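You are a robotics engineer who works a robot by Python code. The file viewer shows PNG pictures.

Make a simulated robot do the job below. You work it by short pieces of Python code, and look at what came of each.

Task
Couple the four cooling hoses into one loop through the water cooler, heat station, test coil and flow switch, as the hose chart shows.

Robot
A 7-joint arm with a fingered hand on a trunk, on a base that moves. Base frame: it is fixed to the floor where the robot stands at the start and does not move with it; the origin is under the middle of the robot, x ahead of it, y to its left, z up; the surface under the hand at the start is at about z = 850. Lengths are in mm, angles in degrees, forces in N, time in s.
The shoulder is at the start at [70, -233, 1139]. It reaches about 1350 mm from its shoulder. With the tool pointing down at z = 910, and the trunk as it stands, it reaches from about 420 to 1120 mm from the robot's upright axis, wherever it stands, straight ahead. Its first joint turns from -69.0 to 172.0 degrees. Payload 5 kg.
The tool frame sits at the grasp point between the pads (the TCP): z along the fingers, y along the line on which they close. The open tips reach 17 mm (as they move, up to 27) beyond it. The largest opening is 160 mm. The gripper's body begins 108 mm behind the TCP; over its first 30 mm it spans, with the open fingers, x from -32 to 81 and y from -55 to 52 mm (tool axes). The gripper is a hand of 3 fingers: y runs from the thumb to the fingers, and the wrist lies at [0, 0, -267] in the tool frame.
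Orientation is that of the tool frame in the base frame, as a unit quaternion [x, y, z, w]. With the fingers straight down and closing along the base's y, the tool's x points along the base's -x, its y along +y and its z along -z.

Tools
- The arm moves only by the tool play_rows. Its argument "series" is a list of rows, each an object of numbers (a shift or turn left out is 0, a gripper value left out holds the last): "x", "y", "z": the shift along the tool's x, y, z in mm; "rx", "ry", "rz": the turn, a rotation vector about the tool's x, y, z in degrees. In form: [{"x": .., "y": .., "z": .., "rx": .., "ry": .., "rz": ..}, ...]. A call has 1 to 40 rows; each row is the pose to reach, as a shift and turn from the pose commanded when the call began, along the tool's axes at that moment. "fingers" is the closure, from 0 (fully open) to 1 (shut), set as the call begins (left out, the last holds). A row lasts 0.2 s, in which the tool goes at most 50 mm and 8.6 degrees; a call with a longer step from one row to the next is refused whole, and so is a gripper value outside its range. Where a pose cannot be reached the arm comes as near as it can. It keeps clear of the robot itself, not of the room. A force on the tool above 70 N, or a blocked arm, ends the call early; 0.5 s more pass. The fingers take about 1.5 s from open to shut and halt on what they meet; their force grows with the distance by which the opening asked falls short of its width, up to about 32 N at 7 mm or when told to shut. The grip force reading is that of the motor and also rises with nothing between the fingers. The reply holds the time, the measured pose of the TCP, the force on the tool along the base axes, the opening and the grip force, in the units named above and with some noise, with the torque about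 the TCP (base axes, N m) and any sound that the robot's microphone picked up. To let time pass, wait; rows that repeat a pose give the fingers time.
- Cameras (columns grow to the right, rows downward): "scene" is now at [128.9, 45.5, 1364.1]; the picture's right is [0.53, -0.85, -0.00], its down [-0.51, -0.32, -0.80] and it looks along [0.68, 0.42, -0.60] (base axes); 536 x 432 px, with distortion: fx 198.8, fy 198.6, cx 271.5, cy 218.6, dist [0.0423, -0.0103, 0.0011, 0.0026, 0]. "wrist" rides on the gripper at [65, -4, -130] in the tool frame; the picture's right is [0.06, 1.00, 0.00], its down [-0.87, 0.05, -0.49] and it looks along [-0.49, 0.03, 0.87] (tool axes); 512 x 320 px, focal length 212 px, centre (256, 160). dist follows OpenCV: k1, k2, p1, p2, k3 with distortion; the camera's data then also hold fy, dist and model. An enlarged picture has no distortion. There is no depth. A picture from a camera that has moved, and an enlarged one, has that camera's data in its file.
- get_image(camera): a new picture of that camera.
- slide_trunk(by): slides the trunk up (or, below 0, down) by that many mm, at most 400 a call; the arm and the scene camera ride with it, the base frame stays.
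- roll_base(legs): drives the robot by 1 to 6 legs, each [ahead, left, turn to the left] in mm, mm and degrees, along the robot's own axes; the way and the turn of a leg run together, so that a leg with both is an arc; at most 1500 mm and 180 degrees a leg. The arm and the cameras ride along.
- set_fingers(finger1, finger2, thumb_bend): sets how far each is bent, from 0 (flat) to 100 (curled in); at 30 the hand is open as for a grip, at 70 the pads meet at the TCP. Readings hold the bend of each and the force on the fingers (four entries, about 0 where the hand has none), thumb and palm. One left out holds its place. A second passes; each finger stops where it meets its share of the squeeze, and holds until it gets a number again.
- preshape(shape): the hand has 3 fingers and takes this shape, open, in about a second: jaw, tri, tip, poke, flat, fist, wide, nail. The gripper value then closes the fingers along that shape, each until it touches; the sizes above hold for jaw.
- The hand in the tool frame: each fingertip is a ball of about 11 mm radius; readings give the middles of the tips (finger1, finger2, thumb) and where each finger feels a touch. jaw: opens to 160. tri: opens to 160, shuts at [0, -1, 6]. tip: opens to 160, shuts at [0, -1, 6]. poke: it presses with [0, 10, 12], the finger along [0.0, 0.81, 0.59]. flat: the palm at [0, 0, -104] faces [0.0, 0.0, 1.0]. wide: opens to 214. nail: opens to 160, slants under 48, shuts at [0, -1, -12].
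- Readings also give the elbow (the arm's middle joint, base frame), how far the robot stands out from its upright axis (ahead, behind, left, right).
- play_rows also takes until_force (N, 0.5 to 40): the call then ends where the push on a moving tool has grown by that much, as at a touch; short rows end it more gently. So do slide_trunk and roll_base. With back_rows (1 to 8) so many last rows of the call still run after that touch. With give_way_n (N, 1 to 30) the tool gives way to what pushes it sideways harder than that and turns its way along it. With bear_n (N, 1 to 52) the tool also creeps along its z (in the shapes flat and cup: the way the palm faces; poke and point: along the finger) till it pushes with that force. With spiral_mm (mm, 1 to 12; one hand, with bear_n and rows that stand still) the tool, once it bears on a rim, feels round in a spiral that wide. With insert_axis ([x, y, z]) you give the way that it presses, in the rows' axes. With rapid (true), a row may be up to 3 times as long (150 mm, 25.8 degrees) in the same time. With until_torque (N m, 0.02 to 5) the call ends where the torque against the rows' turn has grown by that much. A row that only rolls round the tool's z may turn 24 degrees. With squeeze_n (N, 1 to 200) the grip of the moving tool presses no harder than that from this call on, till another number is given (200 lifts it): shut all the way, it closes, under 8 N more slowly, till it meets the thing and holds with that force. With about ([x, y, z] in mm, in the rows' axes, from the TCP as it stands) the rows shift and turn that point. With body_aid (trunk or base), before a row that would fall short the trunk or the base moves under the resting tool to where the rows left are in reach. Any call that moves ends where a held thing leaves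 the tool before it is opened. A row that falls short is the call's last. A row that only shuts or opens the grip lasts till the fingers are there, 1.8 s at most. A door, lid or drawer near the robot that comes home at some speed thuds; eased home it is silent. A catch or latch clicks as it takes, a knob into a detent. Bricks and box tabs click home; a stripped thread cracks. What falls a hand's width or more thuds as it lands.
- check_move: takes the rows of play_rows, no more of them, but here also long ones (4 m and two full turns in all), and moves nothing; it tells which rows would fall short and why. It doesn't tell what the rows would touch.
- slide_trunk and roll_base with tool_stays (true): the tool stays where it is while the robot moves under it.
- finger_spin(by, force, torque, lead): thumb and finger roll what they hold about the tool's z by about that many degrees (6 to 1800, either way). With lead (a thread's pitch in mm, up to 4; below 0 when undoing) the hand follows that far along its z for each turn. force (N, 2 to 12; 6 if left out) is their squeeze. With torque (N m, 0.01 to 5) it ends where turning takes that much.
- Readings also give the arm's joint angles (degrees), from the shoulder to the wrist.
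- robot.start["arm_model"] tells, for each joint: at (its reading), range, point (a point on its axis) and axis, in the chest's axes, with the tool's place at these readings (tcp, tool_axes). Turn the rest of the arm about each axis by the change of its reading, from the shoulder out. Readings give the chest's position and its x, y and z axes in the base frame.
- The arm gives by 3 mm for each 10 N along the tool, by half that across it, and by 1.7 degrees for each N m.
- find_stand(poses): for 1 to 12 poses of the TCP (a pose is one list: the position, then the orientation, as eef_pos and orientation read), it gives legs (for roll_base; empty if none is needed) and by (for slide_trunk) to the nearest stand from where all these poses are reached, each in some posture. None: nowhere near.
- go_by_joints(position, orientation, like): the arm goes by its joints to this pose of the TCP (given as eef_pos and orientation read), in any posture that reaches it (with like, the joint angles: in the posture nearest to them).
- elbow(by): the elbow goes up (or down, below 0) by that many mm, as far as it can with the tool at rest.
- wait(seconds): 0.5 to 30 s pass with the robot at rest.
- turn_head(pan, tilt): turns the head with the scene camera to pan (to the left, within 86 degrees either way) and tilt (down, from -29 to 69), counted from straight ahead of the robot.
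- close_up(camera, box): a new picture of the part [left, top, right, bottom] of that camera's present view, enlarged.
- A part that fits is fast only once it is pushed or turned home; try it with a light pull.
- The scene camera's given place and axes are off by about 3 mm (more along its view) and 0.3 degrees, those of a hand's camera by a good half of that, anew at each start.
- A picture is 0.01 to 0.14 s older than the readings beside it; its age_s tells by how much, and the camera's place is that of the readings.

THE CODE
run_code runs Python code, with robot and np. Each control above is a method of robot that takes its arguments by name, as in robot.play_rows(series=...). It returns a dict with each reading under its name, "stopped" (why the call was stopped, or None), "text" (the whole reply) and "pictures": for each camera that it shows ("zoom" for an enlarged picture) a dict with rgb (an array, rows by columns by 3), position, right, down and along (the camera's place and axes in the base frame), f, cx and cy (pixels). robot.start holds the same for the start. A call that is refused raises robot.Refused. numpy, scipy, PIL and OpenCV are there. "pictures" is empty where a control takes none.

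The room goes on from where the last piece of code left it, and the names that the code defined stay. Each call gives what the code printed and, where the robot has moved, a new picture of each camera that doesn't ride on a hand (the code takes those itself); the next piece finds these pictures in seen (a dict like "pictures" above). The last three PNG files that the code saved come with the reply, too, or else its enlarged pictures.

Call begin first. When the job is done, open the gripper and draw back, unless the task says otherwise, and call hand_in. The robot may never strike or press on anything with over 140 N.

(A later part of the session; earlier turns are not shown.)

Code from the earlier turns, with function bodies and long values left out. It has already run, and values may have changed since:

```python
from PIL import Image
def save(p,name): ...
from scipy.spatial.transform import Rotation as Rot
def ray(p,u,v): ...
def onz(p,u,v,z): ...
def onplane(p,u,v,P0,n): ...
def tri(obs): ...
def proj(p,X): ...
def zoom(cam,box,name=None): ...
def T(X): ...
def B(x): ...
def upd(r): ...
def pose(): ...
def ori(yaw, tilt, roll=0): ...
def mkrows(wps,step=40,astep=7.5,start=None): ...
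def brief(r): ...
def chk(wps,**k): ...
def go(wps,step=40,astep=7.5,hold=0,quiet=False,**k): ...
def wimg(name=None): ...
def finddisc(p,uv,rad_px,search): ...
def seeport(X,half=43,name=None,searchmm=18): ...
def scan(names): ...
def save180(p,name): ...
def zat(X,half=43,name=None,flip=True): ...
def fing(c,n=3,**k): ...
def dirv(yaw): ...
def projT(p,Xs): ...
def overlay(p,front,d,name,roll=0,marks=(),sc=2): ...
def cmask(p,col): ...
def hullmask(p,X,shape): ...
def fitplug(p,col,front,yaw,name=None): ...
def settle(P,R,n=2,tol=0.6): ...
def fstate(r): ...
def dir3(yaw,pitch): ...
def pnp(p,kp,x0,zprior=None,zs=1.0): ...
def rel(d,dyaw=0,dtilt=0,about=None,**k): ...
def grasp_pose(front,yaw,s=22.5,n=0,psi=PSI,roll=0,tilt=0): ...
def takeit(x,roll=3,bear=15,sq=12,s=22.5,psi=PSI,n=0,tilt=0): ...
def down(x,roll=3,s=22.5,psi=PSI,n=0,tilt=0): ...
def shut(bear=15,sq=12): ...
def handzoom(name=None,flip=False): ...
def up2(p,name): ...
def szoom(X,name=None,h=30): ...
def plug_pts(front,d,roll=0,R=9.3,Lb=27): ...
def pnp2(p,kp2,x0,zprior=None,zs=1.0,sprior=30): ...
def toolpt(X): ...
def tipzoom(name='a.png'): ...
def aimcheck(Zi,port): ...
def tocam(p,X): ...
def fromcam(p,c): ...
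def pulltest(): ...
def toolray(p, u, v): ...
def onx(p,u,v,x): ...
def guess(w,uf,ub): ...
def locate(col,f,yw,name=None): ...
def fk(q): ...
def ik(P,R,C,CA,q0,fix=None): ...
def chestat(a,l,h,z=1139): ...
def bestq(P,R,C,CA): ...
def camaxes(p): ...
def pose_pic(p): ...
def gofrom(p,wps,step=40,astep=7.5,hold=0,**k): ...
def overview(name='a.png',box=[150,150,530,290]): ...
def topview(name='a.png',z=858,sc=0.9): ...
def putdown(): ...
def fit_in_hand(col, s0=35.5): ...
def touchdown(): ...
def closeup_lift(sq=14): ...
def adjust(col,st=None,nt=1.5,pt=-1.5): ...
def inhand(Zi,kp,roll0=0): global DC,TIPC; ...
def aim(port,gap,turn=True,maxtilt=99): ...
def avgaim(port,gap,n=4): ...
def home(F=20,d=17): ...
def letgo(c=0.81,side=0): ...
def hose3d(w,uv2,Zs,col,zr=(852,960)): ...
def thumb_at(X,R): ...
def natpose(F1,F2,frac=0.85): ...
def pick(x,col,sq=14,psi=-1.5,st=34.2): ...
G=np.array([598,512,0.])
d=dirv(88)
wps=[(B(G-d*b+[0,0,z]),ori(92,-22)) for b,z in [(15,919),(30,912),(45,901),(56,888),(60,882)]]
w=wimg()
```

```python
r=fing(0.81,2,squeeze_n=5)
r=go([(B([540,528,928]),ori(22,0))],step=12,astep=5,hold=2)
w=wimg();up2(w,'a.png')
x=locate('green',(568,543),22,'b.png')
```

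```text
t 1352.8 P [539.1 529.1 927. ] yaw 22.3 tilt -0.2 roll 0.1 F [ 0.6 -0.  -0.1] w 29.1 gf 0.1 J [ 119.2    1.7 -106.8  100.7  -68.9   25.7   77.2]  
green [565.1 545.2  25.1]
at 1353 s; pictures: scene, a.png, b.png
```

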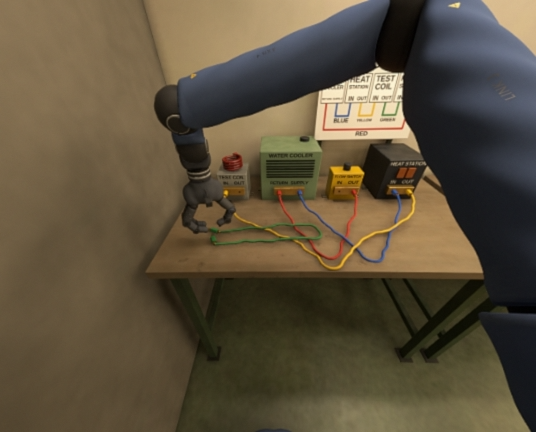

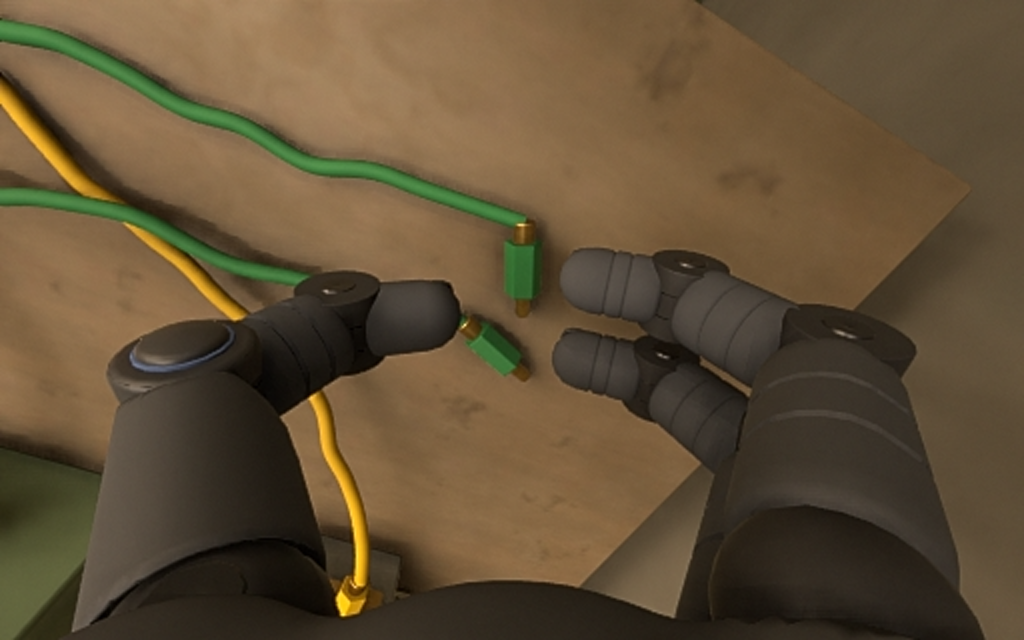

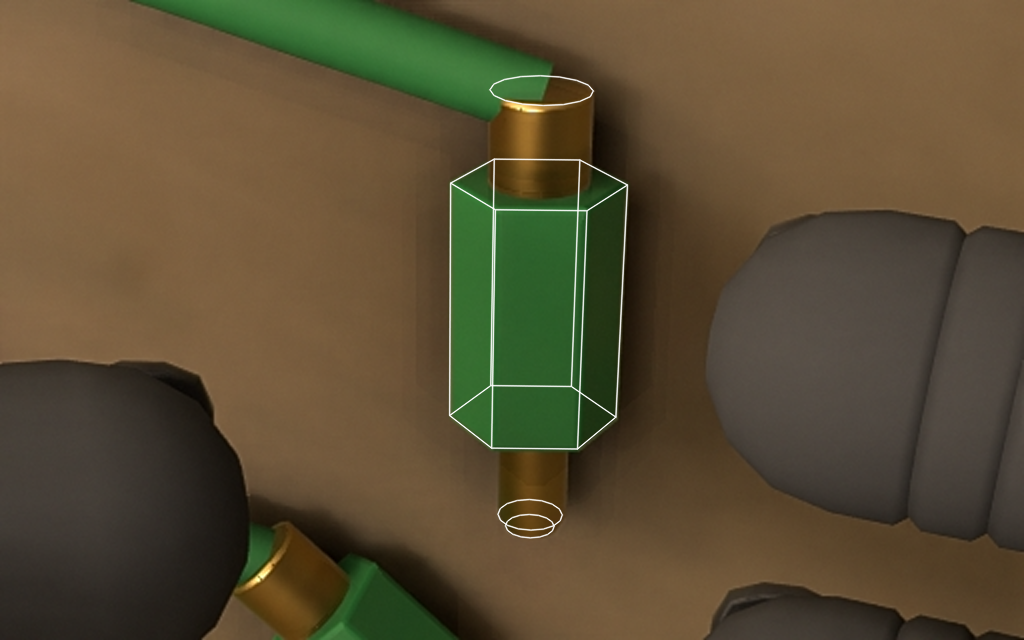

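```python
G=np.array([x[0],x[1],0])-dirv(x[2])*13
RG=ori(x[2],0,0.5)
p=wimg()
r=gofrom(p,[(B(G+[0,0,885]),RG),(B(G+[0,0,852.5]),RG)],step=6,hold=2,until_force=3)
r=upd(robot.play_rows(series=[dict(z=0)]*8,fingers=1.0,squeeze_n=5));fstate(r)
w=wimg();up2(w,'b.png')
Fe=np.array([490,526,0.])
wps=[(B(np.array([510,527,0])+dirv(50)*27+[0,0,857]),ori(50,0,0.5)),(B(Fe+dirv(96)*27+[0,0,857]),ori(96,0,0.5))]
r=go(wps,step=4,astep=3.5,hold=1,until_force=4);fstate(r)
w=wimg();up2(w,'a.png')
```

```text
t 1356.6 P [553.6 540.7 851.8] yaw 25.2 tilt -0.1 roll 0.2 F [-1.2  0.4  0.2] w 29.1 gf 0.1 J [ 114.    -0.6 -110.3   98.5  -66.1   20.5   74.1]  
tips [[15.1, 14.2, -13.1], [-15.3, 13.5, -12.1], [-0.8, -18.3, -13.7]] ff [1.0, 1.8, 0.0, 0.0, 2.2, 0.0] touch [[14.2, 7.3, -7.8], [-9.8, 7.7, -7.9], [0.0, -10.5, -8.6]] w 11.0 gf 5.0
t 1363.8 P [486.9 553.2 855. ] yaw 95.7 tilt 0.1 roll 0.5 F [ 0.   0.3 -0.1] w 8.4 gf 5.1 J [ 121.1   -3.5 -114.5  106.1  -56.1   23.    14.2]  
   > touch: [[14.8, 6.5, -8.0], [-10.5, 6.7, -5.0], [4.3, -9.3, -4.8]]
tips [[14.9, 13.7, -11.7], [-15.3, 13.5, -12.1], [0.2, -17.2, -13.5]] ff [1.4, 2.4, 0.1, 0.1, 4.4, 0.1] touch [[14.8, 6.5, -8.0], [-10.5, 6.7, -5.0], [4.3, -9.3, -4.8]] w 8.4 gf 5.1
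at 1364 s; pictures: scene, b.png, a.png
```

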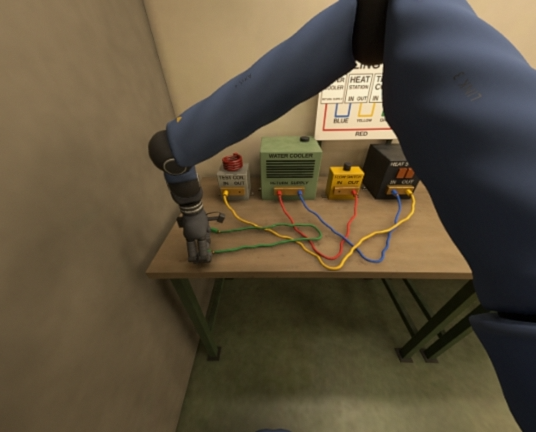

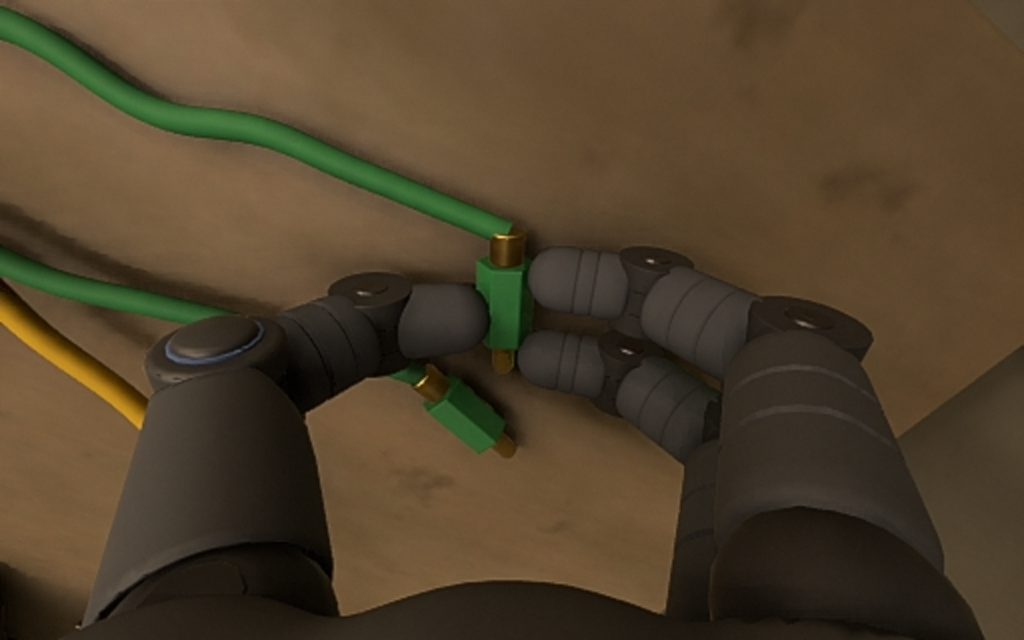

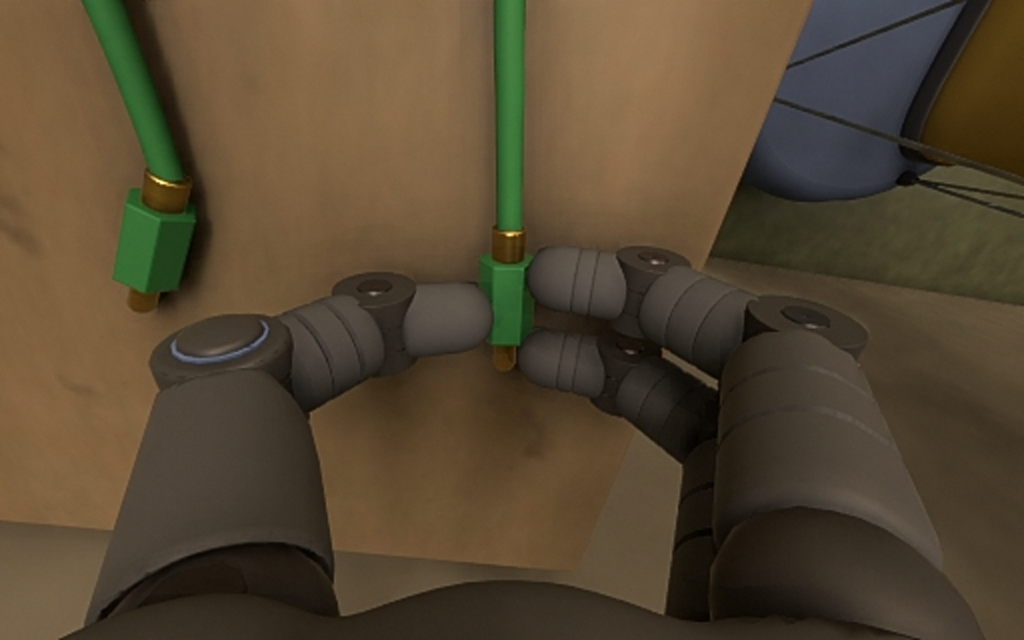

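```python
r=rel([0,0,-3],step=1,until_force=2.5)
r=fing(0.81,6,squeeze_n=5)
r=rel([0,0,70],step=10)
r=go([(B([592,520,930]),ori(80,0))],step=14,astep=4,hold=2)
w=wimg();up2(w,'a.png');topview('c.png')
x=locate('green',(608,557),68,'b.png')
```

```text
t 1364.9 P [486.5 553.7 852.6] yaw 95.7 tilt 0.1 roll 0.5 F [ 0.2 -0.4  2.2] w 8.5 gf 4.8 J [ 120.9   -3.6 -114.5  106.   -56.    22.9   14.2]  
   > touch: [[15.5, 6.1, -8.3], [-10.0, 7.0, -4.9], [3.1, -8.3, -7.3]]
t 1369.1 P [486.3 552.2 922.4] yaw 95.6 tilt 0.4 roll 0.4 F [0.1 0.3 0.6] w 28.1 gf 0.1 J [ 125.6   -1.9 -111.5  105.8  -58.    28.4   13.4]  
t 1371.1 P [592.4 521.9 931.1] yaw 80.4 tilt 0.0 roll 0.0 F [-0.3 -0.5 -0.2] w 28.1 gf 0.1 J [ 124.3   -0.6 -116.5   95.6  -60.    31.4   16. ]  
green [607.4 560.8  67.2]
at 1371 s; pictures: scene, a.png, c.png, b.png
```

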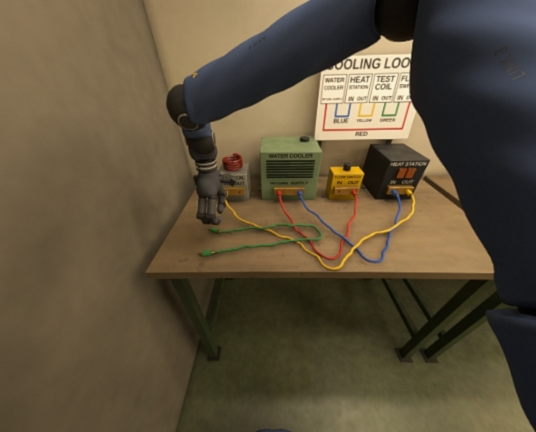

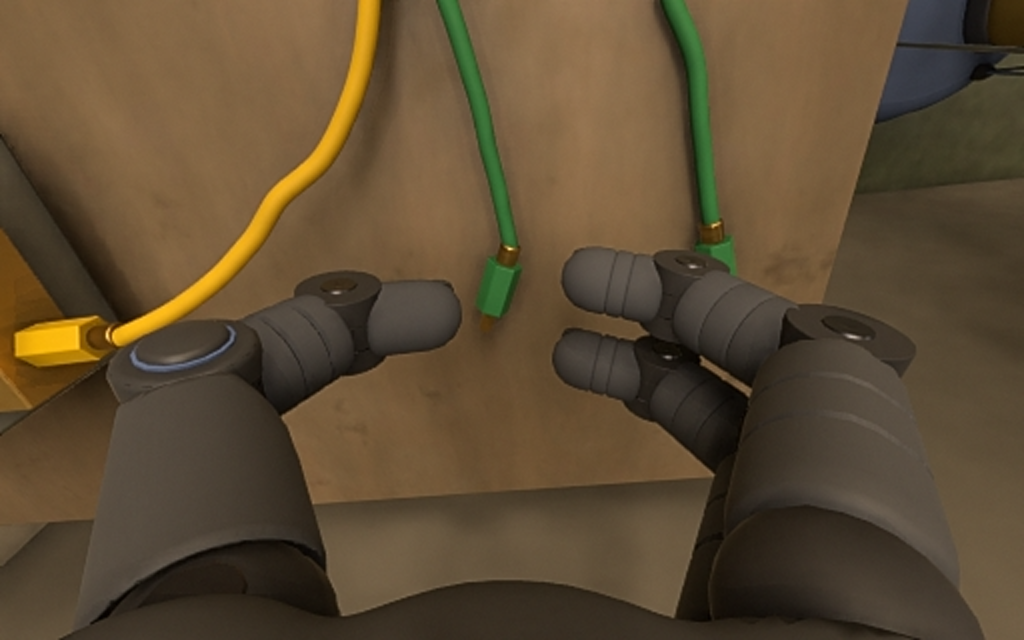

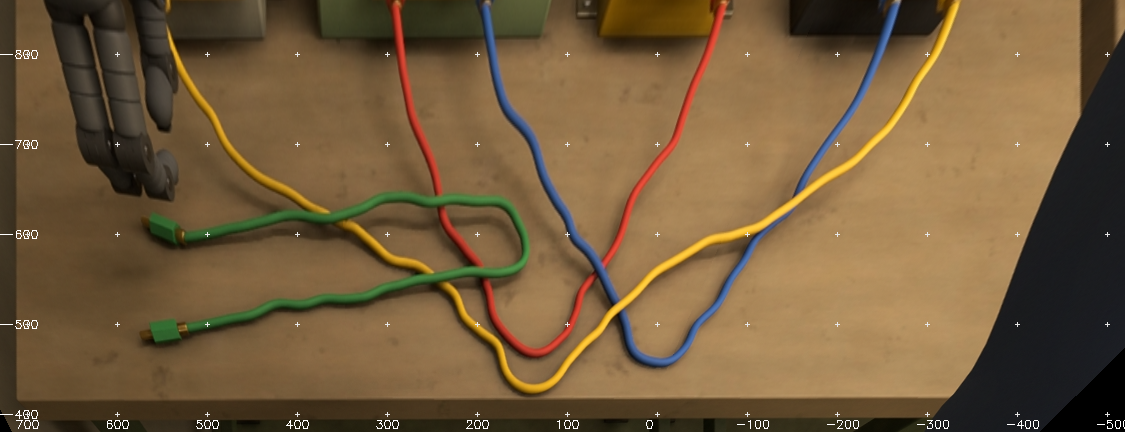

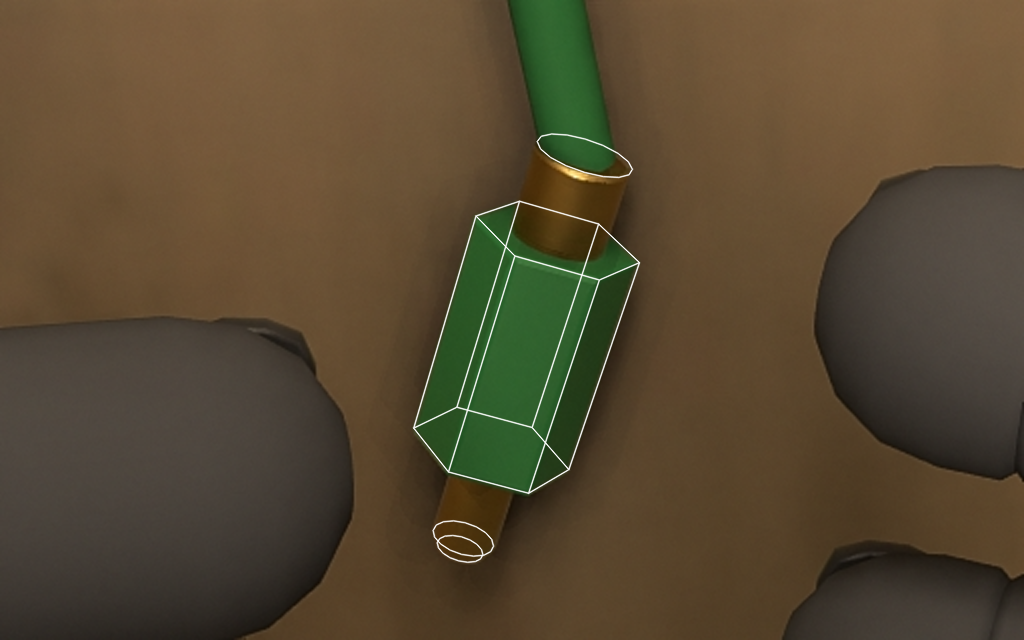

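```python
G=np.array([x[0],x[1],0])-dirv(x[2])*13
Fe=np.array([x[0],x[1],0])-dirv(x[2])*40
RG=ori(x[2]+6,0,0.5)
p=wimg()
r=gofrom(p,[(B(G+[0,0,885]),RG),(B(G+[0,0,852.5]),RG)],step=6,hold=2,until_force=3)
r=upd(robot.play_rows(series=[dict(z=0)]*8,fingers=1.0,squeeze_n=5));fstate(r)
r=go([(B(Fe+dirv(97)*27+[0,0,854]),ori(97,0,0.5))],step=3,astep=3,hold=1,until_force=4);fstate(r)
r=rel([0,0,-2],step=1,until_force=2.5)
r=fing(0.81,6,squeeze_n=5)
r=rel(dirv(97)*-15+np.array([0,0,68]),step=10,hold=2)
w=wimg();up2(w,'a.png')
f=Fe+dirv(97)*40
x=locate('green',f[:2],97,'b.png')
```

```text
t 1375.3 P [602.6 550.6 850.7] yaw 73.0 tilt -0.2 roll 0.3 F [-0.6  0.4  0.8] w 28.1 gf 0.0 J [ 117.7   -4.1 -118.    91.8  -59.1   26.9   23.3]  
tips [[15.1, 16.4, -12.3], [-15.4, 15.0, -11.9], [0.1, -19.4, -12.7]] ff [2.4, 1.2, 0.1, 0.0, 3.7, 0.0] touch [[12.4, 9.7, -7.1], [-13.5, 6.6, -7.4], [-0.9, -9.4, -9.0]] w 12.8 gf 5.0
t 1379.5 P [589.4 551.  852.7] yaw 96.7 tilt 0.1 roll 0.7 F [-0.2  0.1  1. ] w 10.3 gf 4.6 J [ 120.1   -4.7 -120.1   93.9  -55.3   28.3    2.4]  
   > touch: [[13.2, 7.0, -4.6], [-14.5, 6.0, -7.2], [0.2, -9.1, -8.3]]
tips [[14.6, 14.7, -12.7], [-15.4, 15.0, -11.9], [0.2, -18.6, -13.2]] ff [2.2, 0.9, 0.1, 0.0, 3.4, 0.1] touch [[13.2, 7.0, -4.6], [-14.5, 6.0, -7.2], [0.2, -9.1, -8.3]] w 10.3 gf 4.6
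t 1380.1 P [589.3 550.6 852.6] yaw 96.7 tilt 0.1 roll 0.7 F [-0.   0.8  1. ] w 10.3 gf 5.2 J [ 120.1   -4.7 -120.1   93.9  -55.3   28.3    2.5]  
   > touch: [[13.6, 7.0, -5.9], [-14.1, 5.9, -7.4], [-0.8, -8.9, -7.7]]
t 1384.4 P [589.1 534.7 920. ] yaw 96.7 tilt 0.1 roll 0.9 F [-0.4  0.5  1.5] w 28.5 gf 0.0 J [ 124.9   -2.4 -118.5   94.9  -57.    32.8    1.3]  
green [589.7 565.1  94.9]
at 1384 s; pictures: scene, a.png, b.png
```

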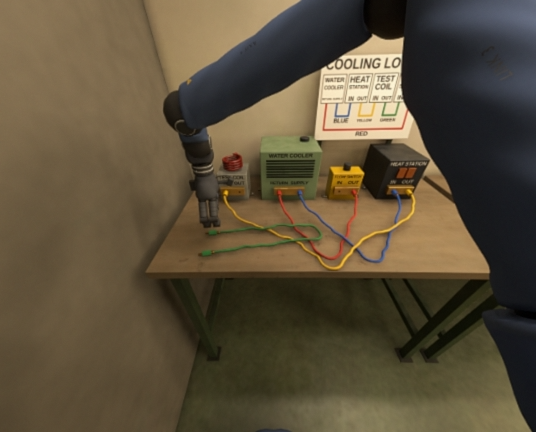

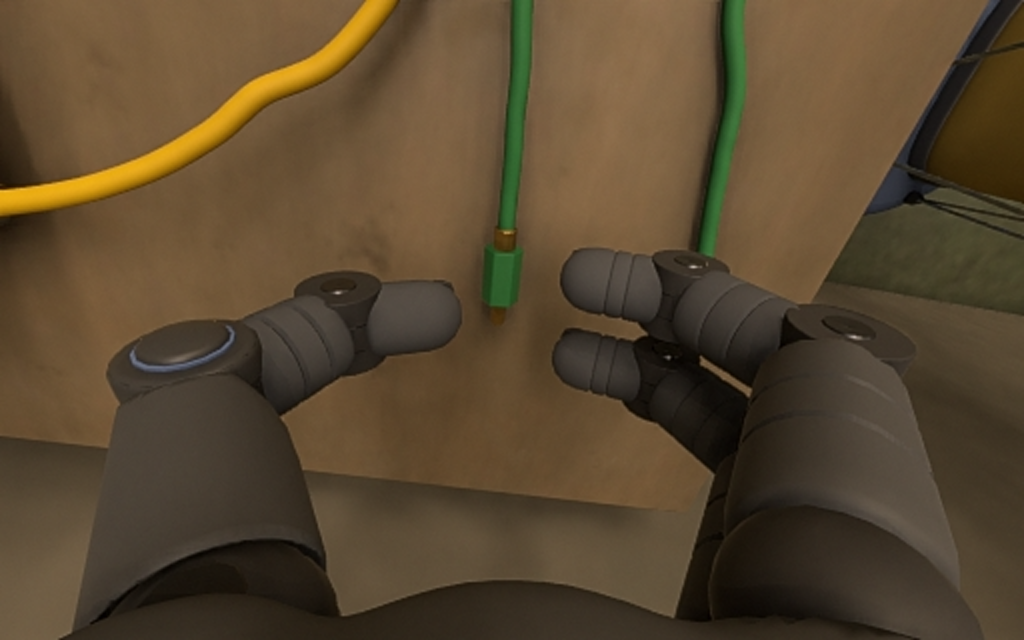

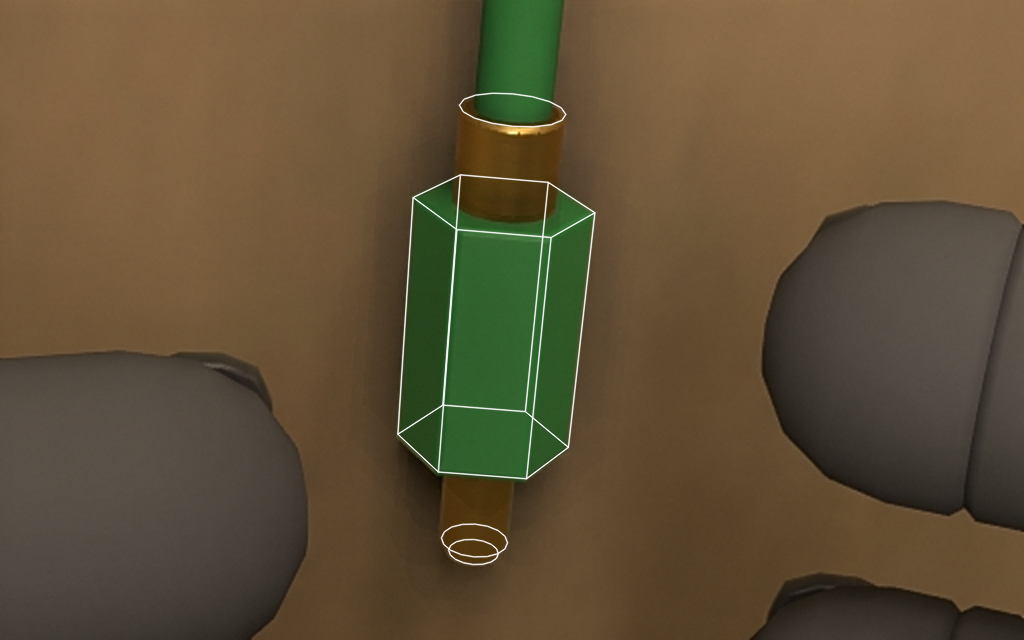

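```python
r=pick(x,'green',st=34.5)
```

```text
t 1387.6 P [591.9 530.3 854. ] yaw 93.9 tilt -0.2 roll 0.3 F [-0.3  0.   0.6] w 28.5 gf 0.1 J [ 120.3   -3.  -120.3   95.6  -55.6   27.2    4.8]  
t 1389.8 P [591.6 530.7 848.9] yaw 93.9 tilt -0.2 roll 0.0 F [ 0.7 -0.4  6.3] w 30.1 gf 0.2 J [ 119.9   -3.1 -120.4   95.5  -55.5   26.7    4.8]  
   > touch: [[14.7, 19.2, -0.8], [-15.9, 18.6, -1.0], [-0.1, -26.9, -1.1]]
in hand: s 32.5 n 0.6 psi -0.9
t 1393.9 P [591.4 527.9 848.5] yaw 93.9 tilt -0.1 roll 0.2 F [ 0.8 -0.6  6.6] w 30.6 gf 0.0 J [ 119.8   -2.8 -120.3   95.9  -55.6   26.5    4.9]  
   > touch: [[13.7, 19.3, -1.0], [-16.1, 18.6, -0.7], [0.4, -26.8, -2.0]]
in hand: s 34.6 n 1.9 psi -1.3
tips [[14.9, 9.8, -12.4], [-14.9, 15.0, -12.3], [-0.4, -18.1, -14.0]] ff [0.9, 4.5, 0.1, 0.1, 5.3, 0.1] touch [[14.8, 9.7, -1.7], [-15.6, 10.5, -6.5], [-1.8, -14.3, -8.0]] w 8.9 gf 5.1
t 1398.4 P [590.4 529.1 858.3] yaw 93.9 tilt -0.0 roll 0.3 F [0.2 0.  0.3] w 6.9 gf 3.3 J [ 120.5   -2.6 -119.8   95.9  -56.1   27.3    4.7]  
   > touch: [-, [-15.6, 5.8, -8.9], [-2.9, -9.8, -10.3]]
tips [[14.9, 9.8, -12.4], [-15.9, 14.1, -11.0], [0.4, -18.7, -13.3]] ff [0.0, 2.3, 0.1, 0.0, 3.6, 0.0] touch [None, [-15.6, 5.8, -8.9], [-2.9, -9.8, -10.3]] w 6.9 gf 3.3
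tips [[15.0, 8.9, -11.6], [-15.9, 14.1, -11.0], [-0.2, -18.2, -13.2]] ff [0.1, 3.9, 0.0, 0.0, 5.9, 0.0] touch [None, [-14.5, 5.0, -7.4], [-3.7, -10.0, -10.1]] w 5.7 gf 6.6
at 1401 s; pictures: scene, a.png
```

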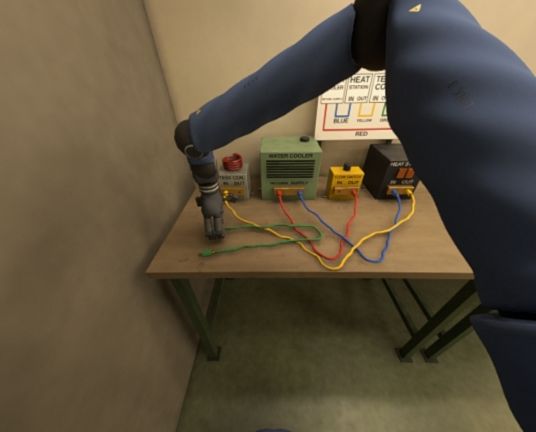

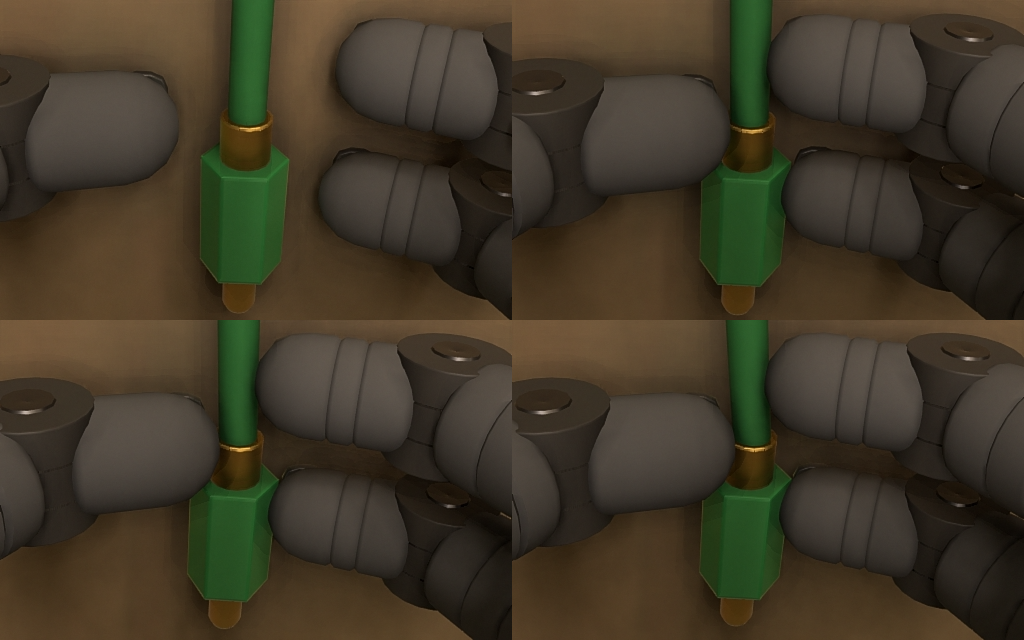

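```python
r=upd(robot.play_rows(series=[dict(z=0)]*8,fingers=1.0,squeeze_n=14));fstate(r)
W1=[([590,520,905],94,10),([590,450,1030],88,28),([580,340,1150],72,40)]
W2=[([545,270,1225],42,44),([505,240,1240],12,44)]
print(chk([(B(p),ori(y,t)) for p,y,t in W1+W2])['text'])
r=go([(B(p),ori(y,t)) for p,y,t in W1],step=11,astep=2.5);fstate(r)
Image.fromarray(handzoom()['rgb']).save('a.png')
szoom(np.array([580,330,930]),'b.png',130)
```

```text
tips [[15.0, 8.9, -11.6], [-15.9, 14.1, -11.0], [-0.2, -18.2, -13.2]] ff [0.0, 3.9, 0.0, 0.1, 6.0, 0.0] touch [None, [-15.2, 6.0, -8.1], [-2.7, -9.6, -9.1]] w 5.7 gf 6.2
21 every row is in reach
fingertips at the last pose, as now bent (base frame): [[363.0, 403.0, 1239.0], [379.0, 419.0, 1259.0], [387.0, 386.0, 1250.0]]
every row is in reach
fingertips at the last pose, as now bent (base frame): [[363.0, 403.0, 1239.0], [379.0, 419.0, 1259.0], [387.0, 386.0, 1250.0]]
t 1410.6 P [ 579.6  339.9 1149.3] yaw 71.6 tilt 39.7 roll 0.3 F [-0.9 -0.3 -0.9] w 5.6 gf 6.5 J [ 129.3   43.4 -104.2  119.2  -44.8   22.8   21.6]  
   > touch: [-, [-15.5, 5.6, -7.6], [-3.8, -10.3, -9.9]]
tips [[15.0, 8.9, -11.6], [-15.9, 14.1, -11.0], [-0.2, -18.2, -13.2]] ff [0.1, 4.3, 0.0, 0.0, 5.9, 0.0] touch [None, [-15.5, 5.6, -7.6], [-3.8, -10.3, -9.9]] w 5.6 gf 6.5
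at 1411 s; pictures: scene, a.png, b.png
```

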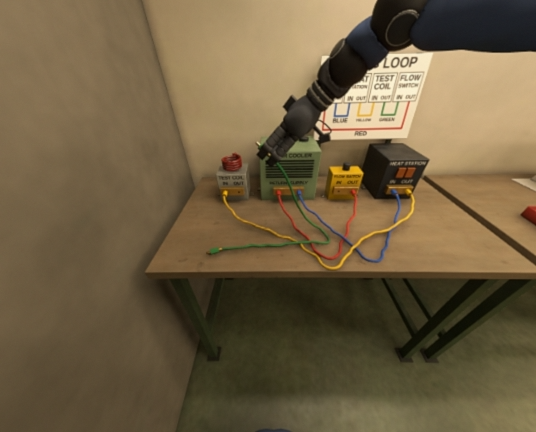

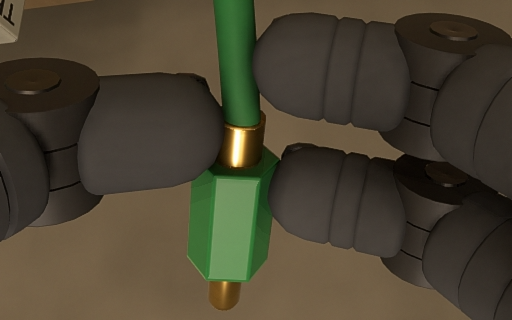

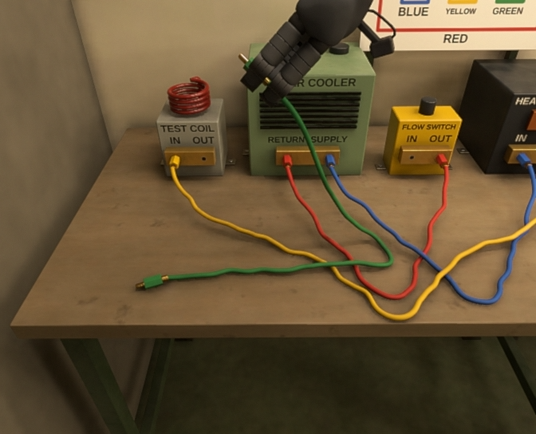

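```python
W2=[([545,260,1225],42,44),([500,215,1245],12,44)]
r=go([(B(p),ori(y,t)) for p,y,t in W2],step=8,astep=2.5,hold=2);fstate(r)
Image.fromarray(handzoom()['rgb']).save('a.png')
szoom(np.array([560,280,930]),'b.png',130)
```

```text
t 1417.0 P [ 500.4  214.5 1244.9] yaw 12.1 tilt 44.4 roll -0.4 F [ 0.2  0.3 -0.6] w 3.3 gf 13.5 J [ 151.8   42.2 -102.1  136.4  -72.2    8.4   85.7]  
   > touch: [-, [-15.3, 5.9, -7.0], [-3.3, -8.7, -9.7]]
tips [[14.9, 8.2, -11.1], [-15.9, 14.1, -11.0], [0.0, -16.5, -13.1]] ff [0.0, 7.6, 0.1, 0.1, 11.3, 0.0] touch [None, [-15.3, 5.9, -7.0], [-3.3, -8.7, -9.7]] w 3.3 gf 13.5
at 1417 s; pictures: scene, a.png, b.png
```

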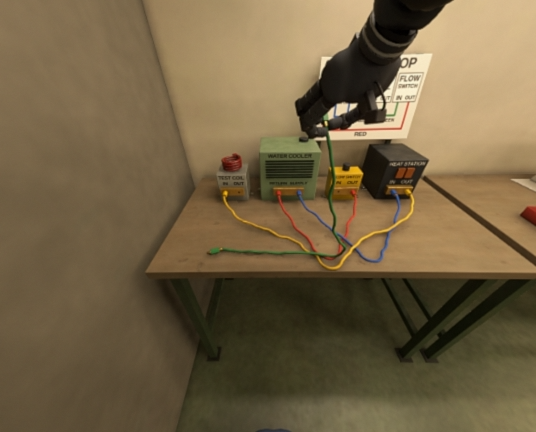

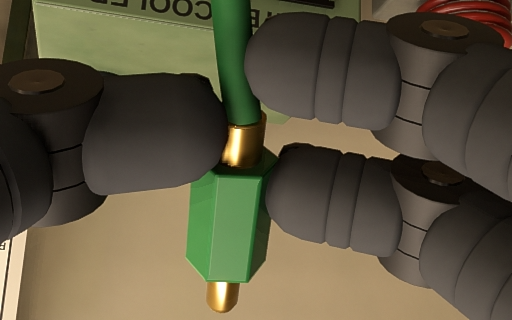

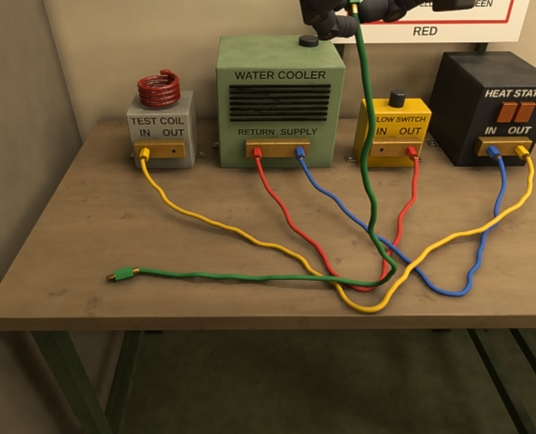

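```python
W3=[([590,160,1200],-8,42),([690,90,1100],-20,30),([730,50,1000],-15,16)]
r=go([(B(p),ori(y,t)) for p,y,t in W3],step=11,astep=2.5,hold=1);fstate(r)
Image.fromarray(handzoom()['rgb']).save('a.png')
szoom(np.array([560,250,900]),'b.png',130)
```

```text
t 1425.0 P [729.9  52.8 997.8] yaw -14.9 tilt 16.0 roll 0.4 F [ 0.1  0.3 -1.2] w 2.5 gf 5.1 J [ 131.4   37.1 -126.8  103.9  -68.8   12.9   77.1]  
   > touch: [-, [-15.1, 5.2, -6.7], [-3.7, -10.0, -8.6]]
tips [[14.9, 8.2, -11.1], [-14.7, 12.5, -11.1], [0.2, -17.7, -11.6]] ff [0.0, 3.7, 0.0, 0.1, 6.6, 0.0] touch [None, [-15.1, 5.2, -6.7], [-3.7, -10.0, -8.6]] w 2.5 gf 5.1
at 1425 s; pictures: scene, a.png, b.png
```

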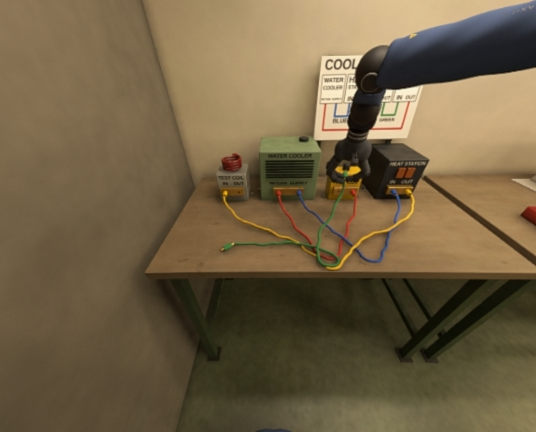

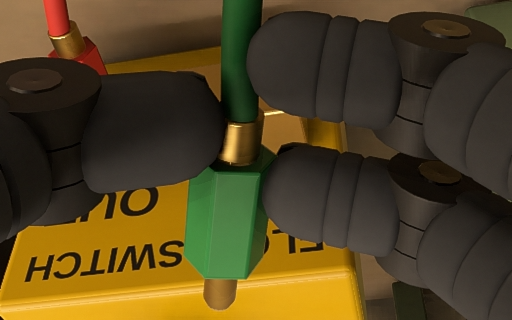

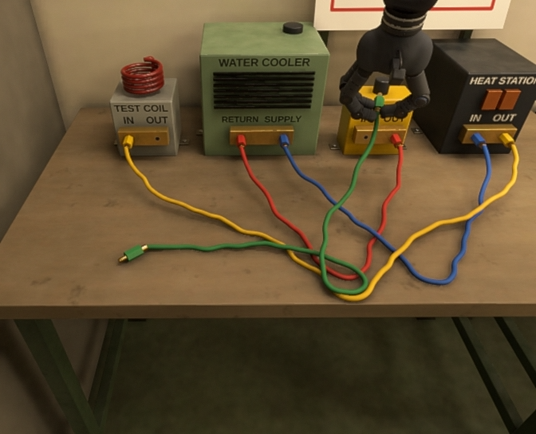

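```python
W4=[([724,38,945],-8,6),([718,31,905],0,0)]
r=go([(B(p),ori(y,t)) for p,y,t in W4],step=6,astep=2,hold=4,until_force=4);fstate(r)
Zi=tipzoom('a.png');w=wimg();up2(w,'b.png');topview('c.png')
```

```text
t 1429.8 P [717.4  30.8 906.4] yaw 0.1 tilt 0.0 roll 0.1 F [ 0.2  0.7 -0.4] w 2.5 gf 4.9 J [ 125.1   35.4 -131.4   95.8  -67.9   25.6   55.2]  
   > touch: [-, [-15.9, 5.2, -7.3], [-4.1, -10.4, -8.1]]
tips [[14.9, 8.2, -11.1], [-14.7, 12.5, -11.1], [0.2, -17.7, -11.6]] ff [0.0, 3.6, 0.1, 0.0, 6.7, 0.0] touch [None, [-15.9, 5.2, -7.3], [-4.1, -10.4, -8.1]] w 2.5 gf 4.9
at 1430 s; pictures: scene, a.png, b.png, c.png
```

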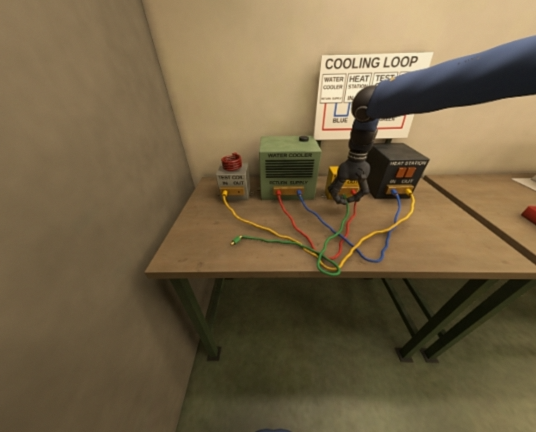

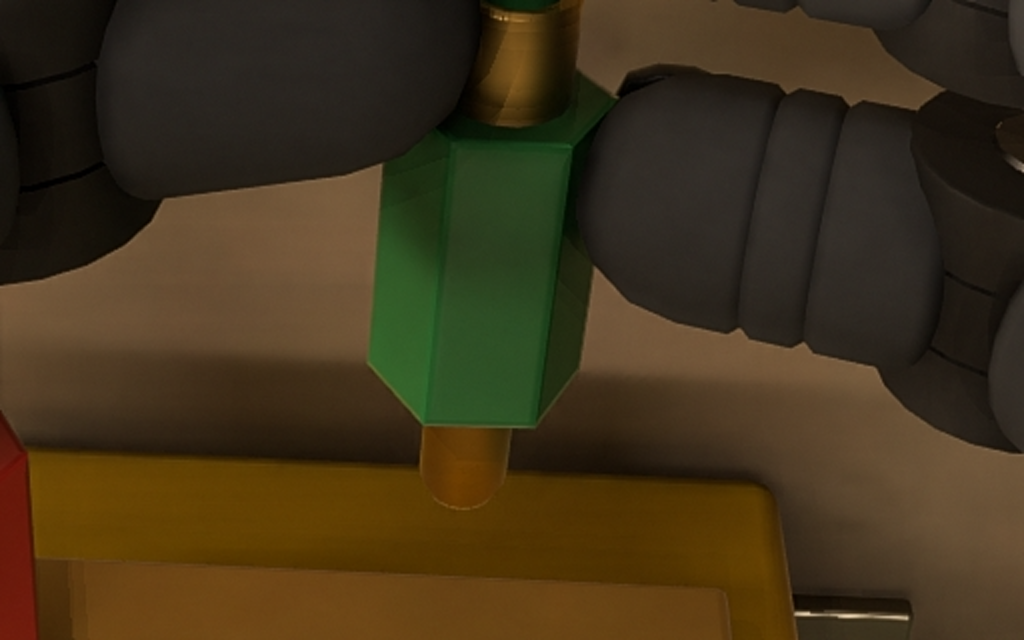

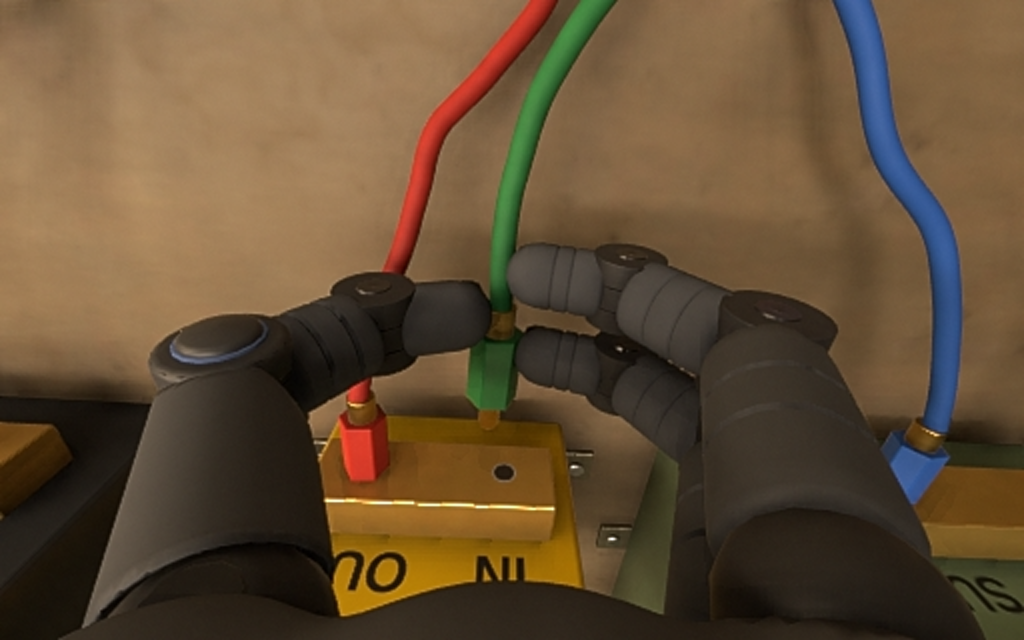

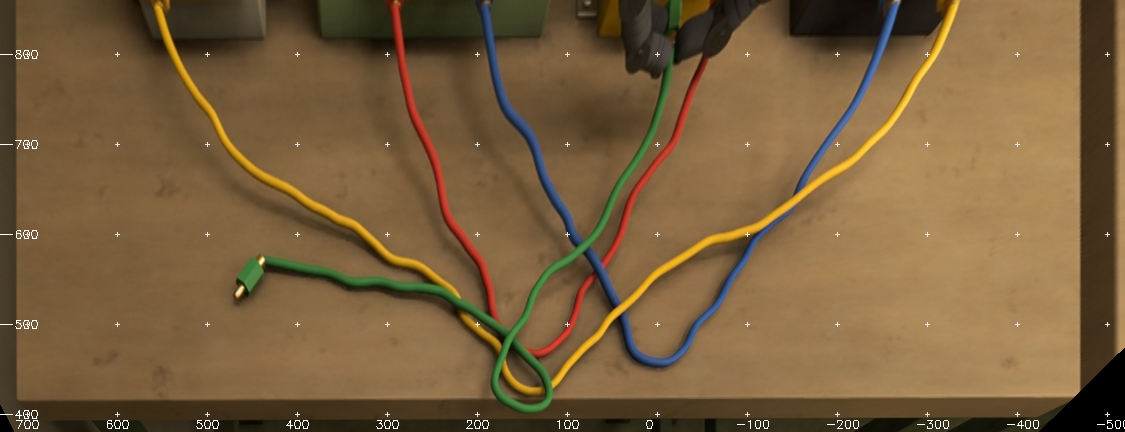

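```python
kp={('b',2):(451,141),('b',1):(572,145),('b',0):(618,98),('f',2):(425,425),('f',1):(536,427),('f',0):(580,369),('f',3):(369,362),('t',4):(462,508)}
xi,tip=inhand(Zi,kp,0)
```

```text
[753.5  24.7 914.1  -2.5   2.7  -5.3] 0.59 tip [767.4  24.1 914.8] grip dz 5.5
[751.8  24.7 916.   -2.4   1.5  -5.3] 1.01 tip [765.8  24.1 916.3] grip dz 8.0
at 1430 s; pictures: a.png
```

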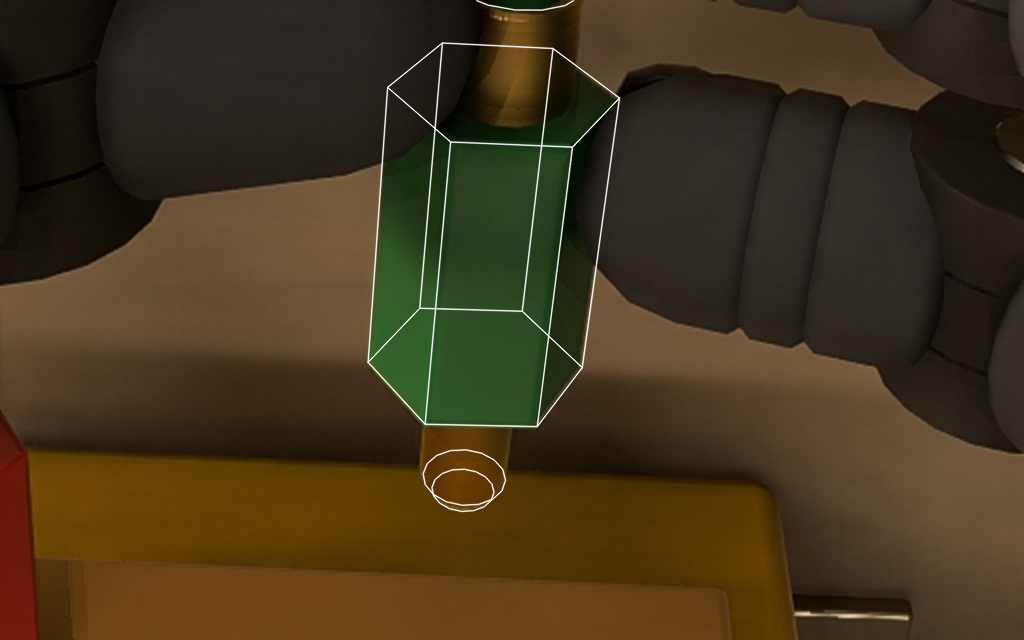

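```python
def rollabout(deg,X):
    P,R=pose();Q=Rot.from_rotvec(B(np.array([1.,0,0]))*np.radians(deg)).as_matrix();c=B(X)
    return go([(c+Q@(P-c),Q@R)],astep=1.5,hold=2)
P,R=pose()
for sgn in (1,-1):
    Q=Rot.from_rotvec(B(np.array([1.,0,0]))*np.radians(6*sgn)).as_matrix()
    print(sgn,(Q@R@np.array([0,-65,-30]))[2],(R@np.array([0,-65,-30]))[2])
sg=1 if (Rot.from_rotvec(B(np.array([1.,0,0]))*np.radians(6)).as_matrix()@R@np.array([0,-65,-30]))[2]>(R@np.array([0,-65,-30]))[2] else -1
r=rollabout(6*sg,tip)
r=aim('fl_in',9);fstate(r)
r=avgaim('fl_in',3);fstate(r)
Zi=tipzoom('a.png');w=wimg();up2(w,'b.png')
```

```text
1 22.907982540017294 29.8721217389043
-1 36.508975720876506 29.8721217389043
t 1431.3 P [716.4  28.5 906.7] yaw 0.1 tilt -0.3 roll -6.0 F [-0.2  0.4  0.4] w 2.7 gf 5.0 J [ 125.3   31.8 -132.7   95.4  -70.9   23.8   55.8]  
   > touch: [-, [-15.4, 5.2, -7.2], [-3.6, -10.6, -7.9]]
hole [800.2  31.1 908.1] tip [767.7  22.9 914.3] yaw -2.2 pitch 2.3 move [23.5  8.2 -5.6]
t 1433.8 P [739.2  35.  901. ] yaw 2.0 tilt -2.4 roll -6.1 F [ 1.1  0.2 -0.1] w 2.7 gf 5.1 J [ 123.5   28.9 -133.    90.   -71.8   26.8   51.4]  
   > touch: [-, [-14.3, 4.3, -7.5], [-4.1, -10.0, -8.4]]
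tips [[15.4, 8.7, -10.2], [-14.7, 12.5, -11.1], [0.2, -17.7, -11.6]] ff [0.0, 3.6, 0.1, 0.1, 6.1, 0.0] touch [None, [-14.3, 4.3, -7.5], [-4.1, -10.0, -8.4]] w 2.7 gf 5.1
[800.2  31.3 910. ] [791.   31.  911.1]
[800.2  32.1 908.7] [791.2  31.8 908.7]
[800.2  31.7 908.2] [790.3  31.4 909.3]
[800.2  30.3 908.5] [790.2  30.3 910.7]
mean hole [800.2  31.3 908.8] move [ 6.5  0.2 -0.9]
t 1438.7 P [745.8  36.9 903.2] yaw 2.0 tilt -2.4 roll -6.1 F [ 0.5 -0.1 -0.8] w 2.4 gf 5.1 J [ 123.3   28.3 -133.6   88.9  -71.3   27.3   51. ]  
   > touch: [-, [-15.0, 4.6, -7.3], [-3.4, -9.9, -8.0]]
tips [[15.4, 8.7, -10.2], [-14.7, 12.5, -11.1], [0.2, -17.7, -11.6]] ff [0.0, 3.5, 0.0, 0.1, 5.9, 0.1] touch [None, [-15.0, 4.6, -7.3], [-3.4, -9.9, -8.0]] w 2.4 gf 5.1
at 1439 s; pictures: scene, a.png, b.png
```

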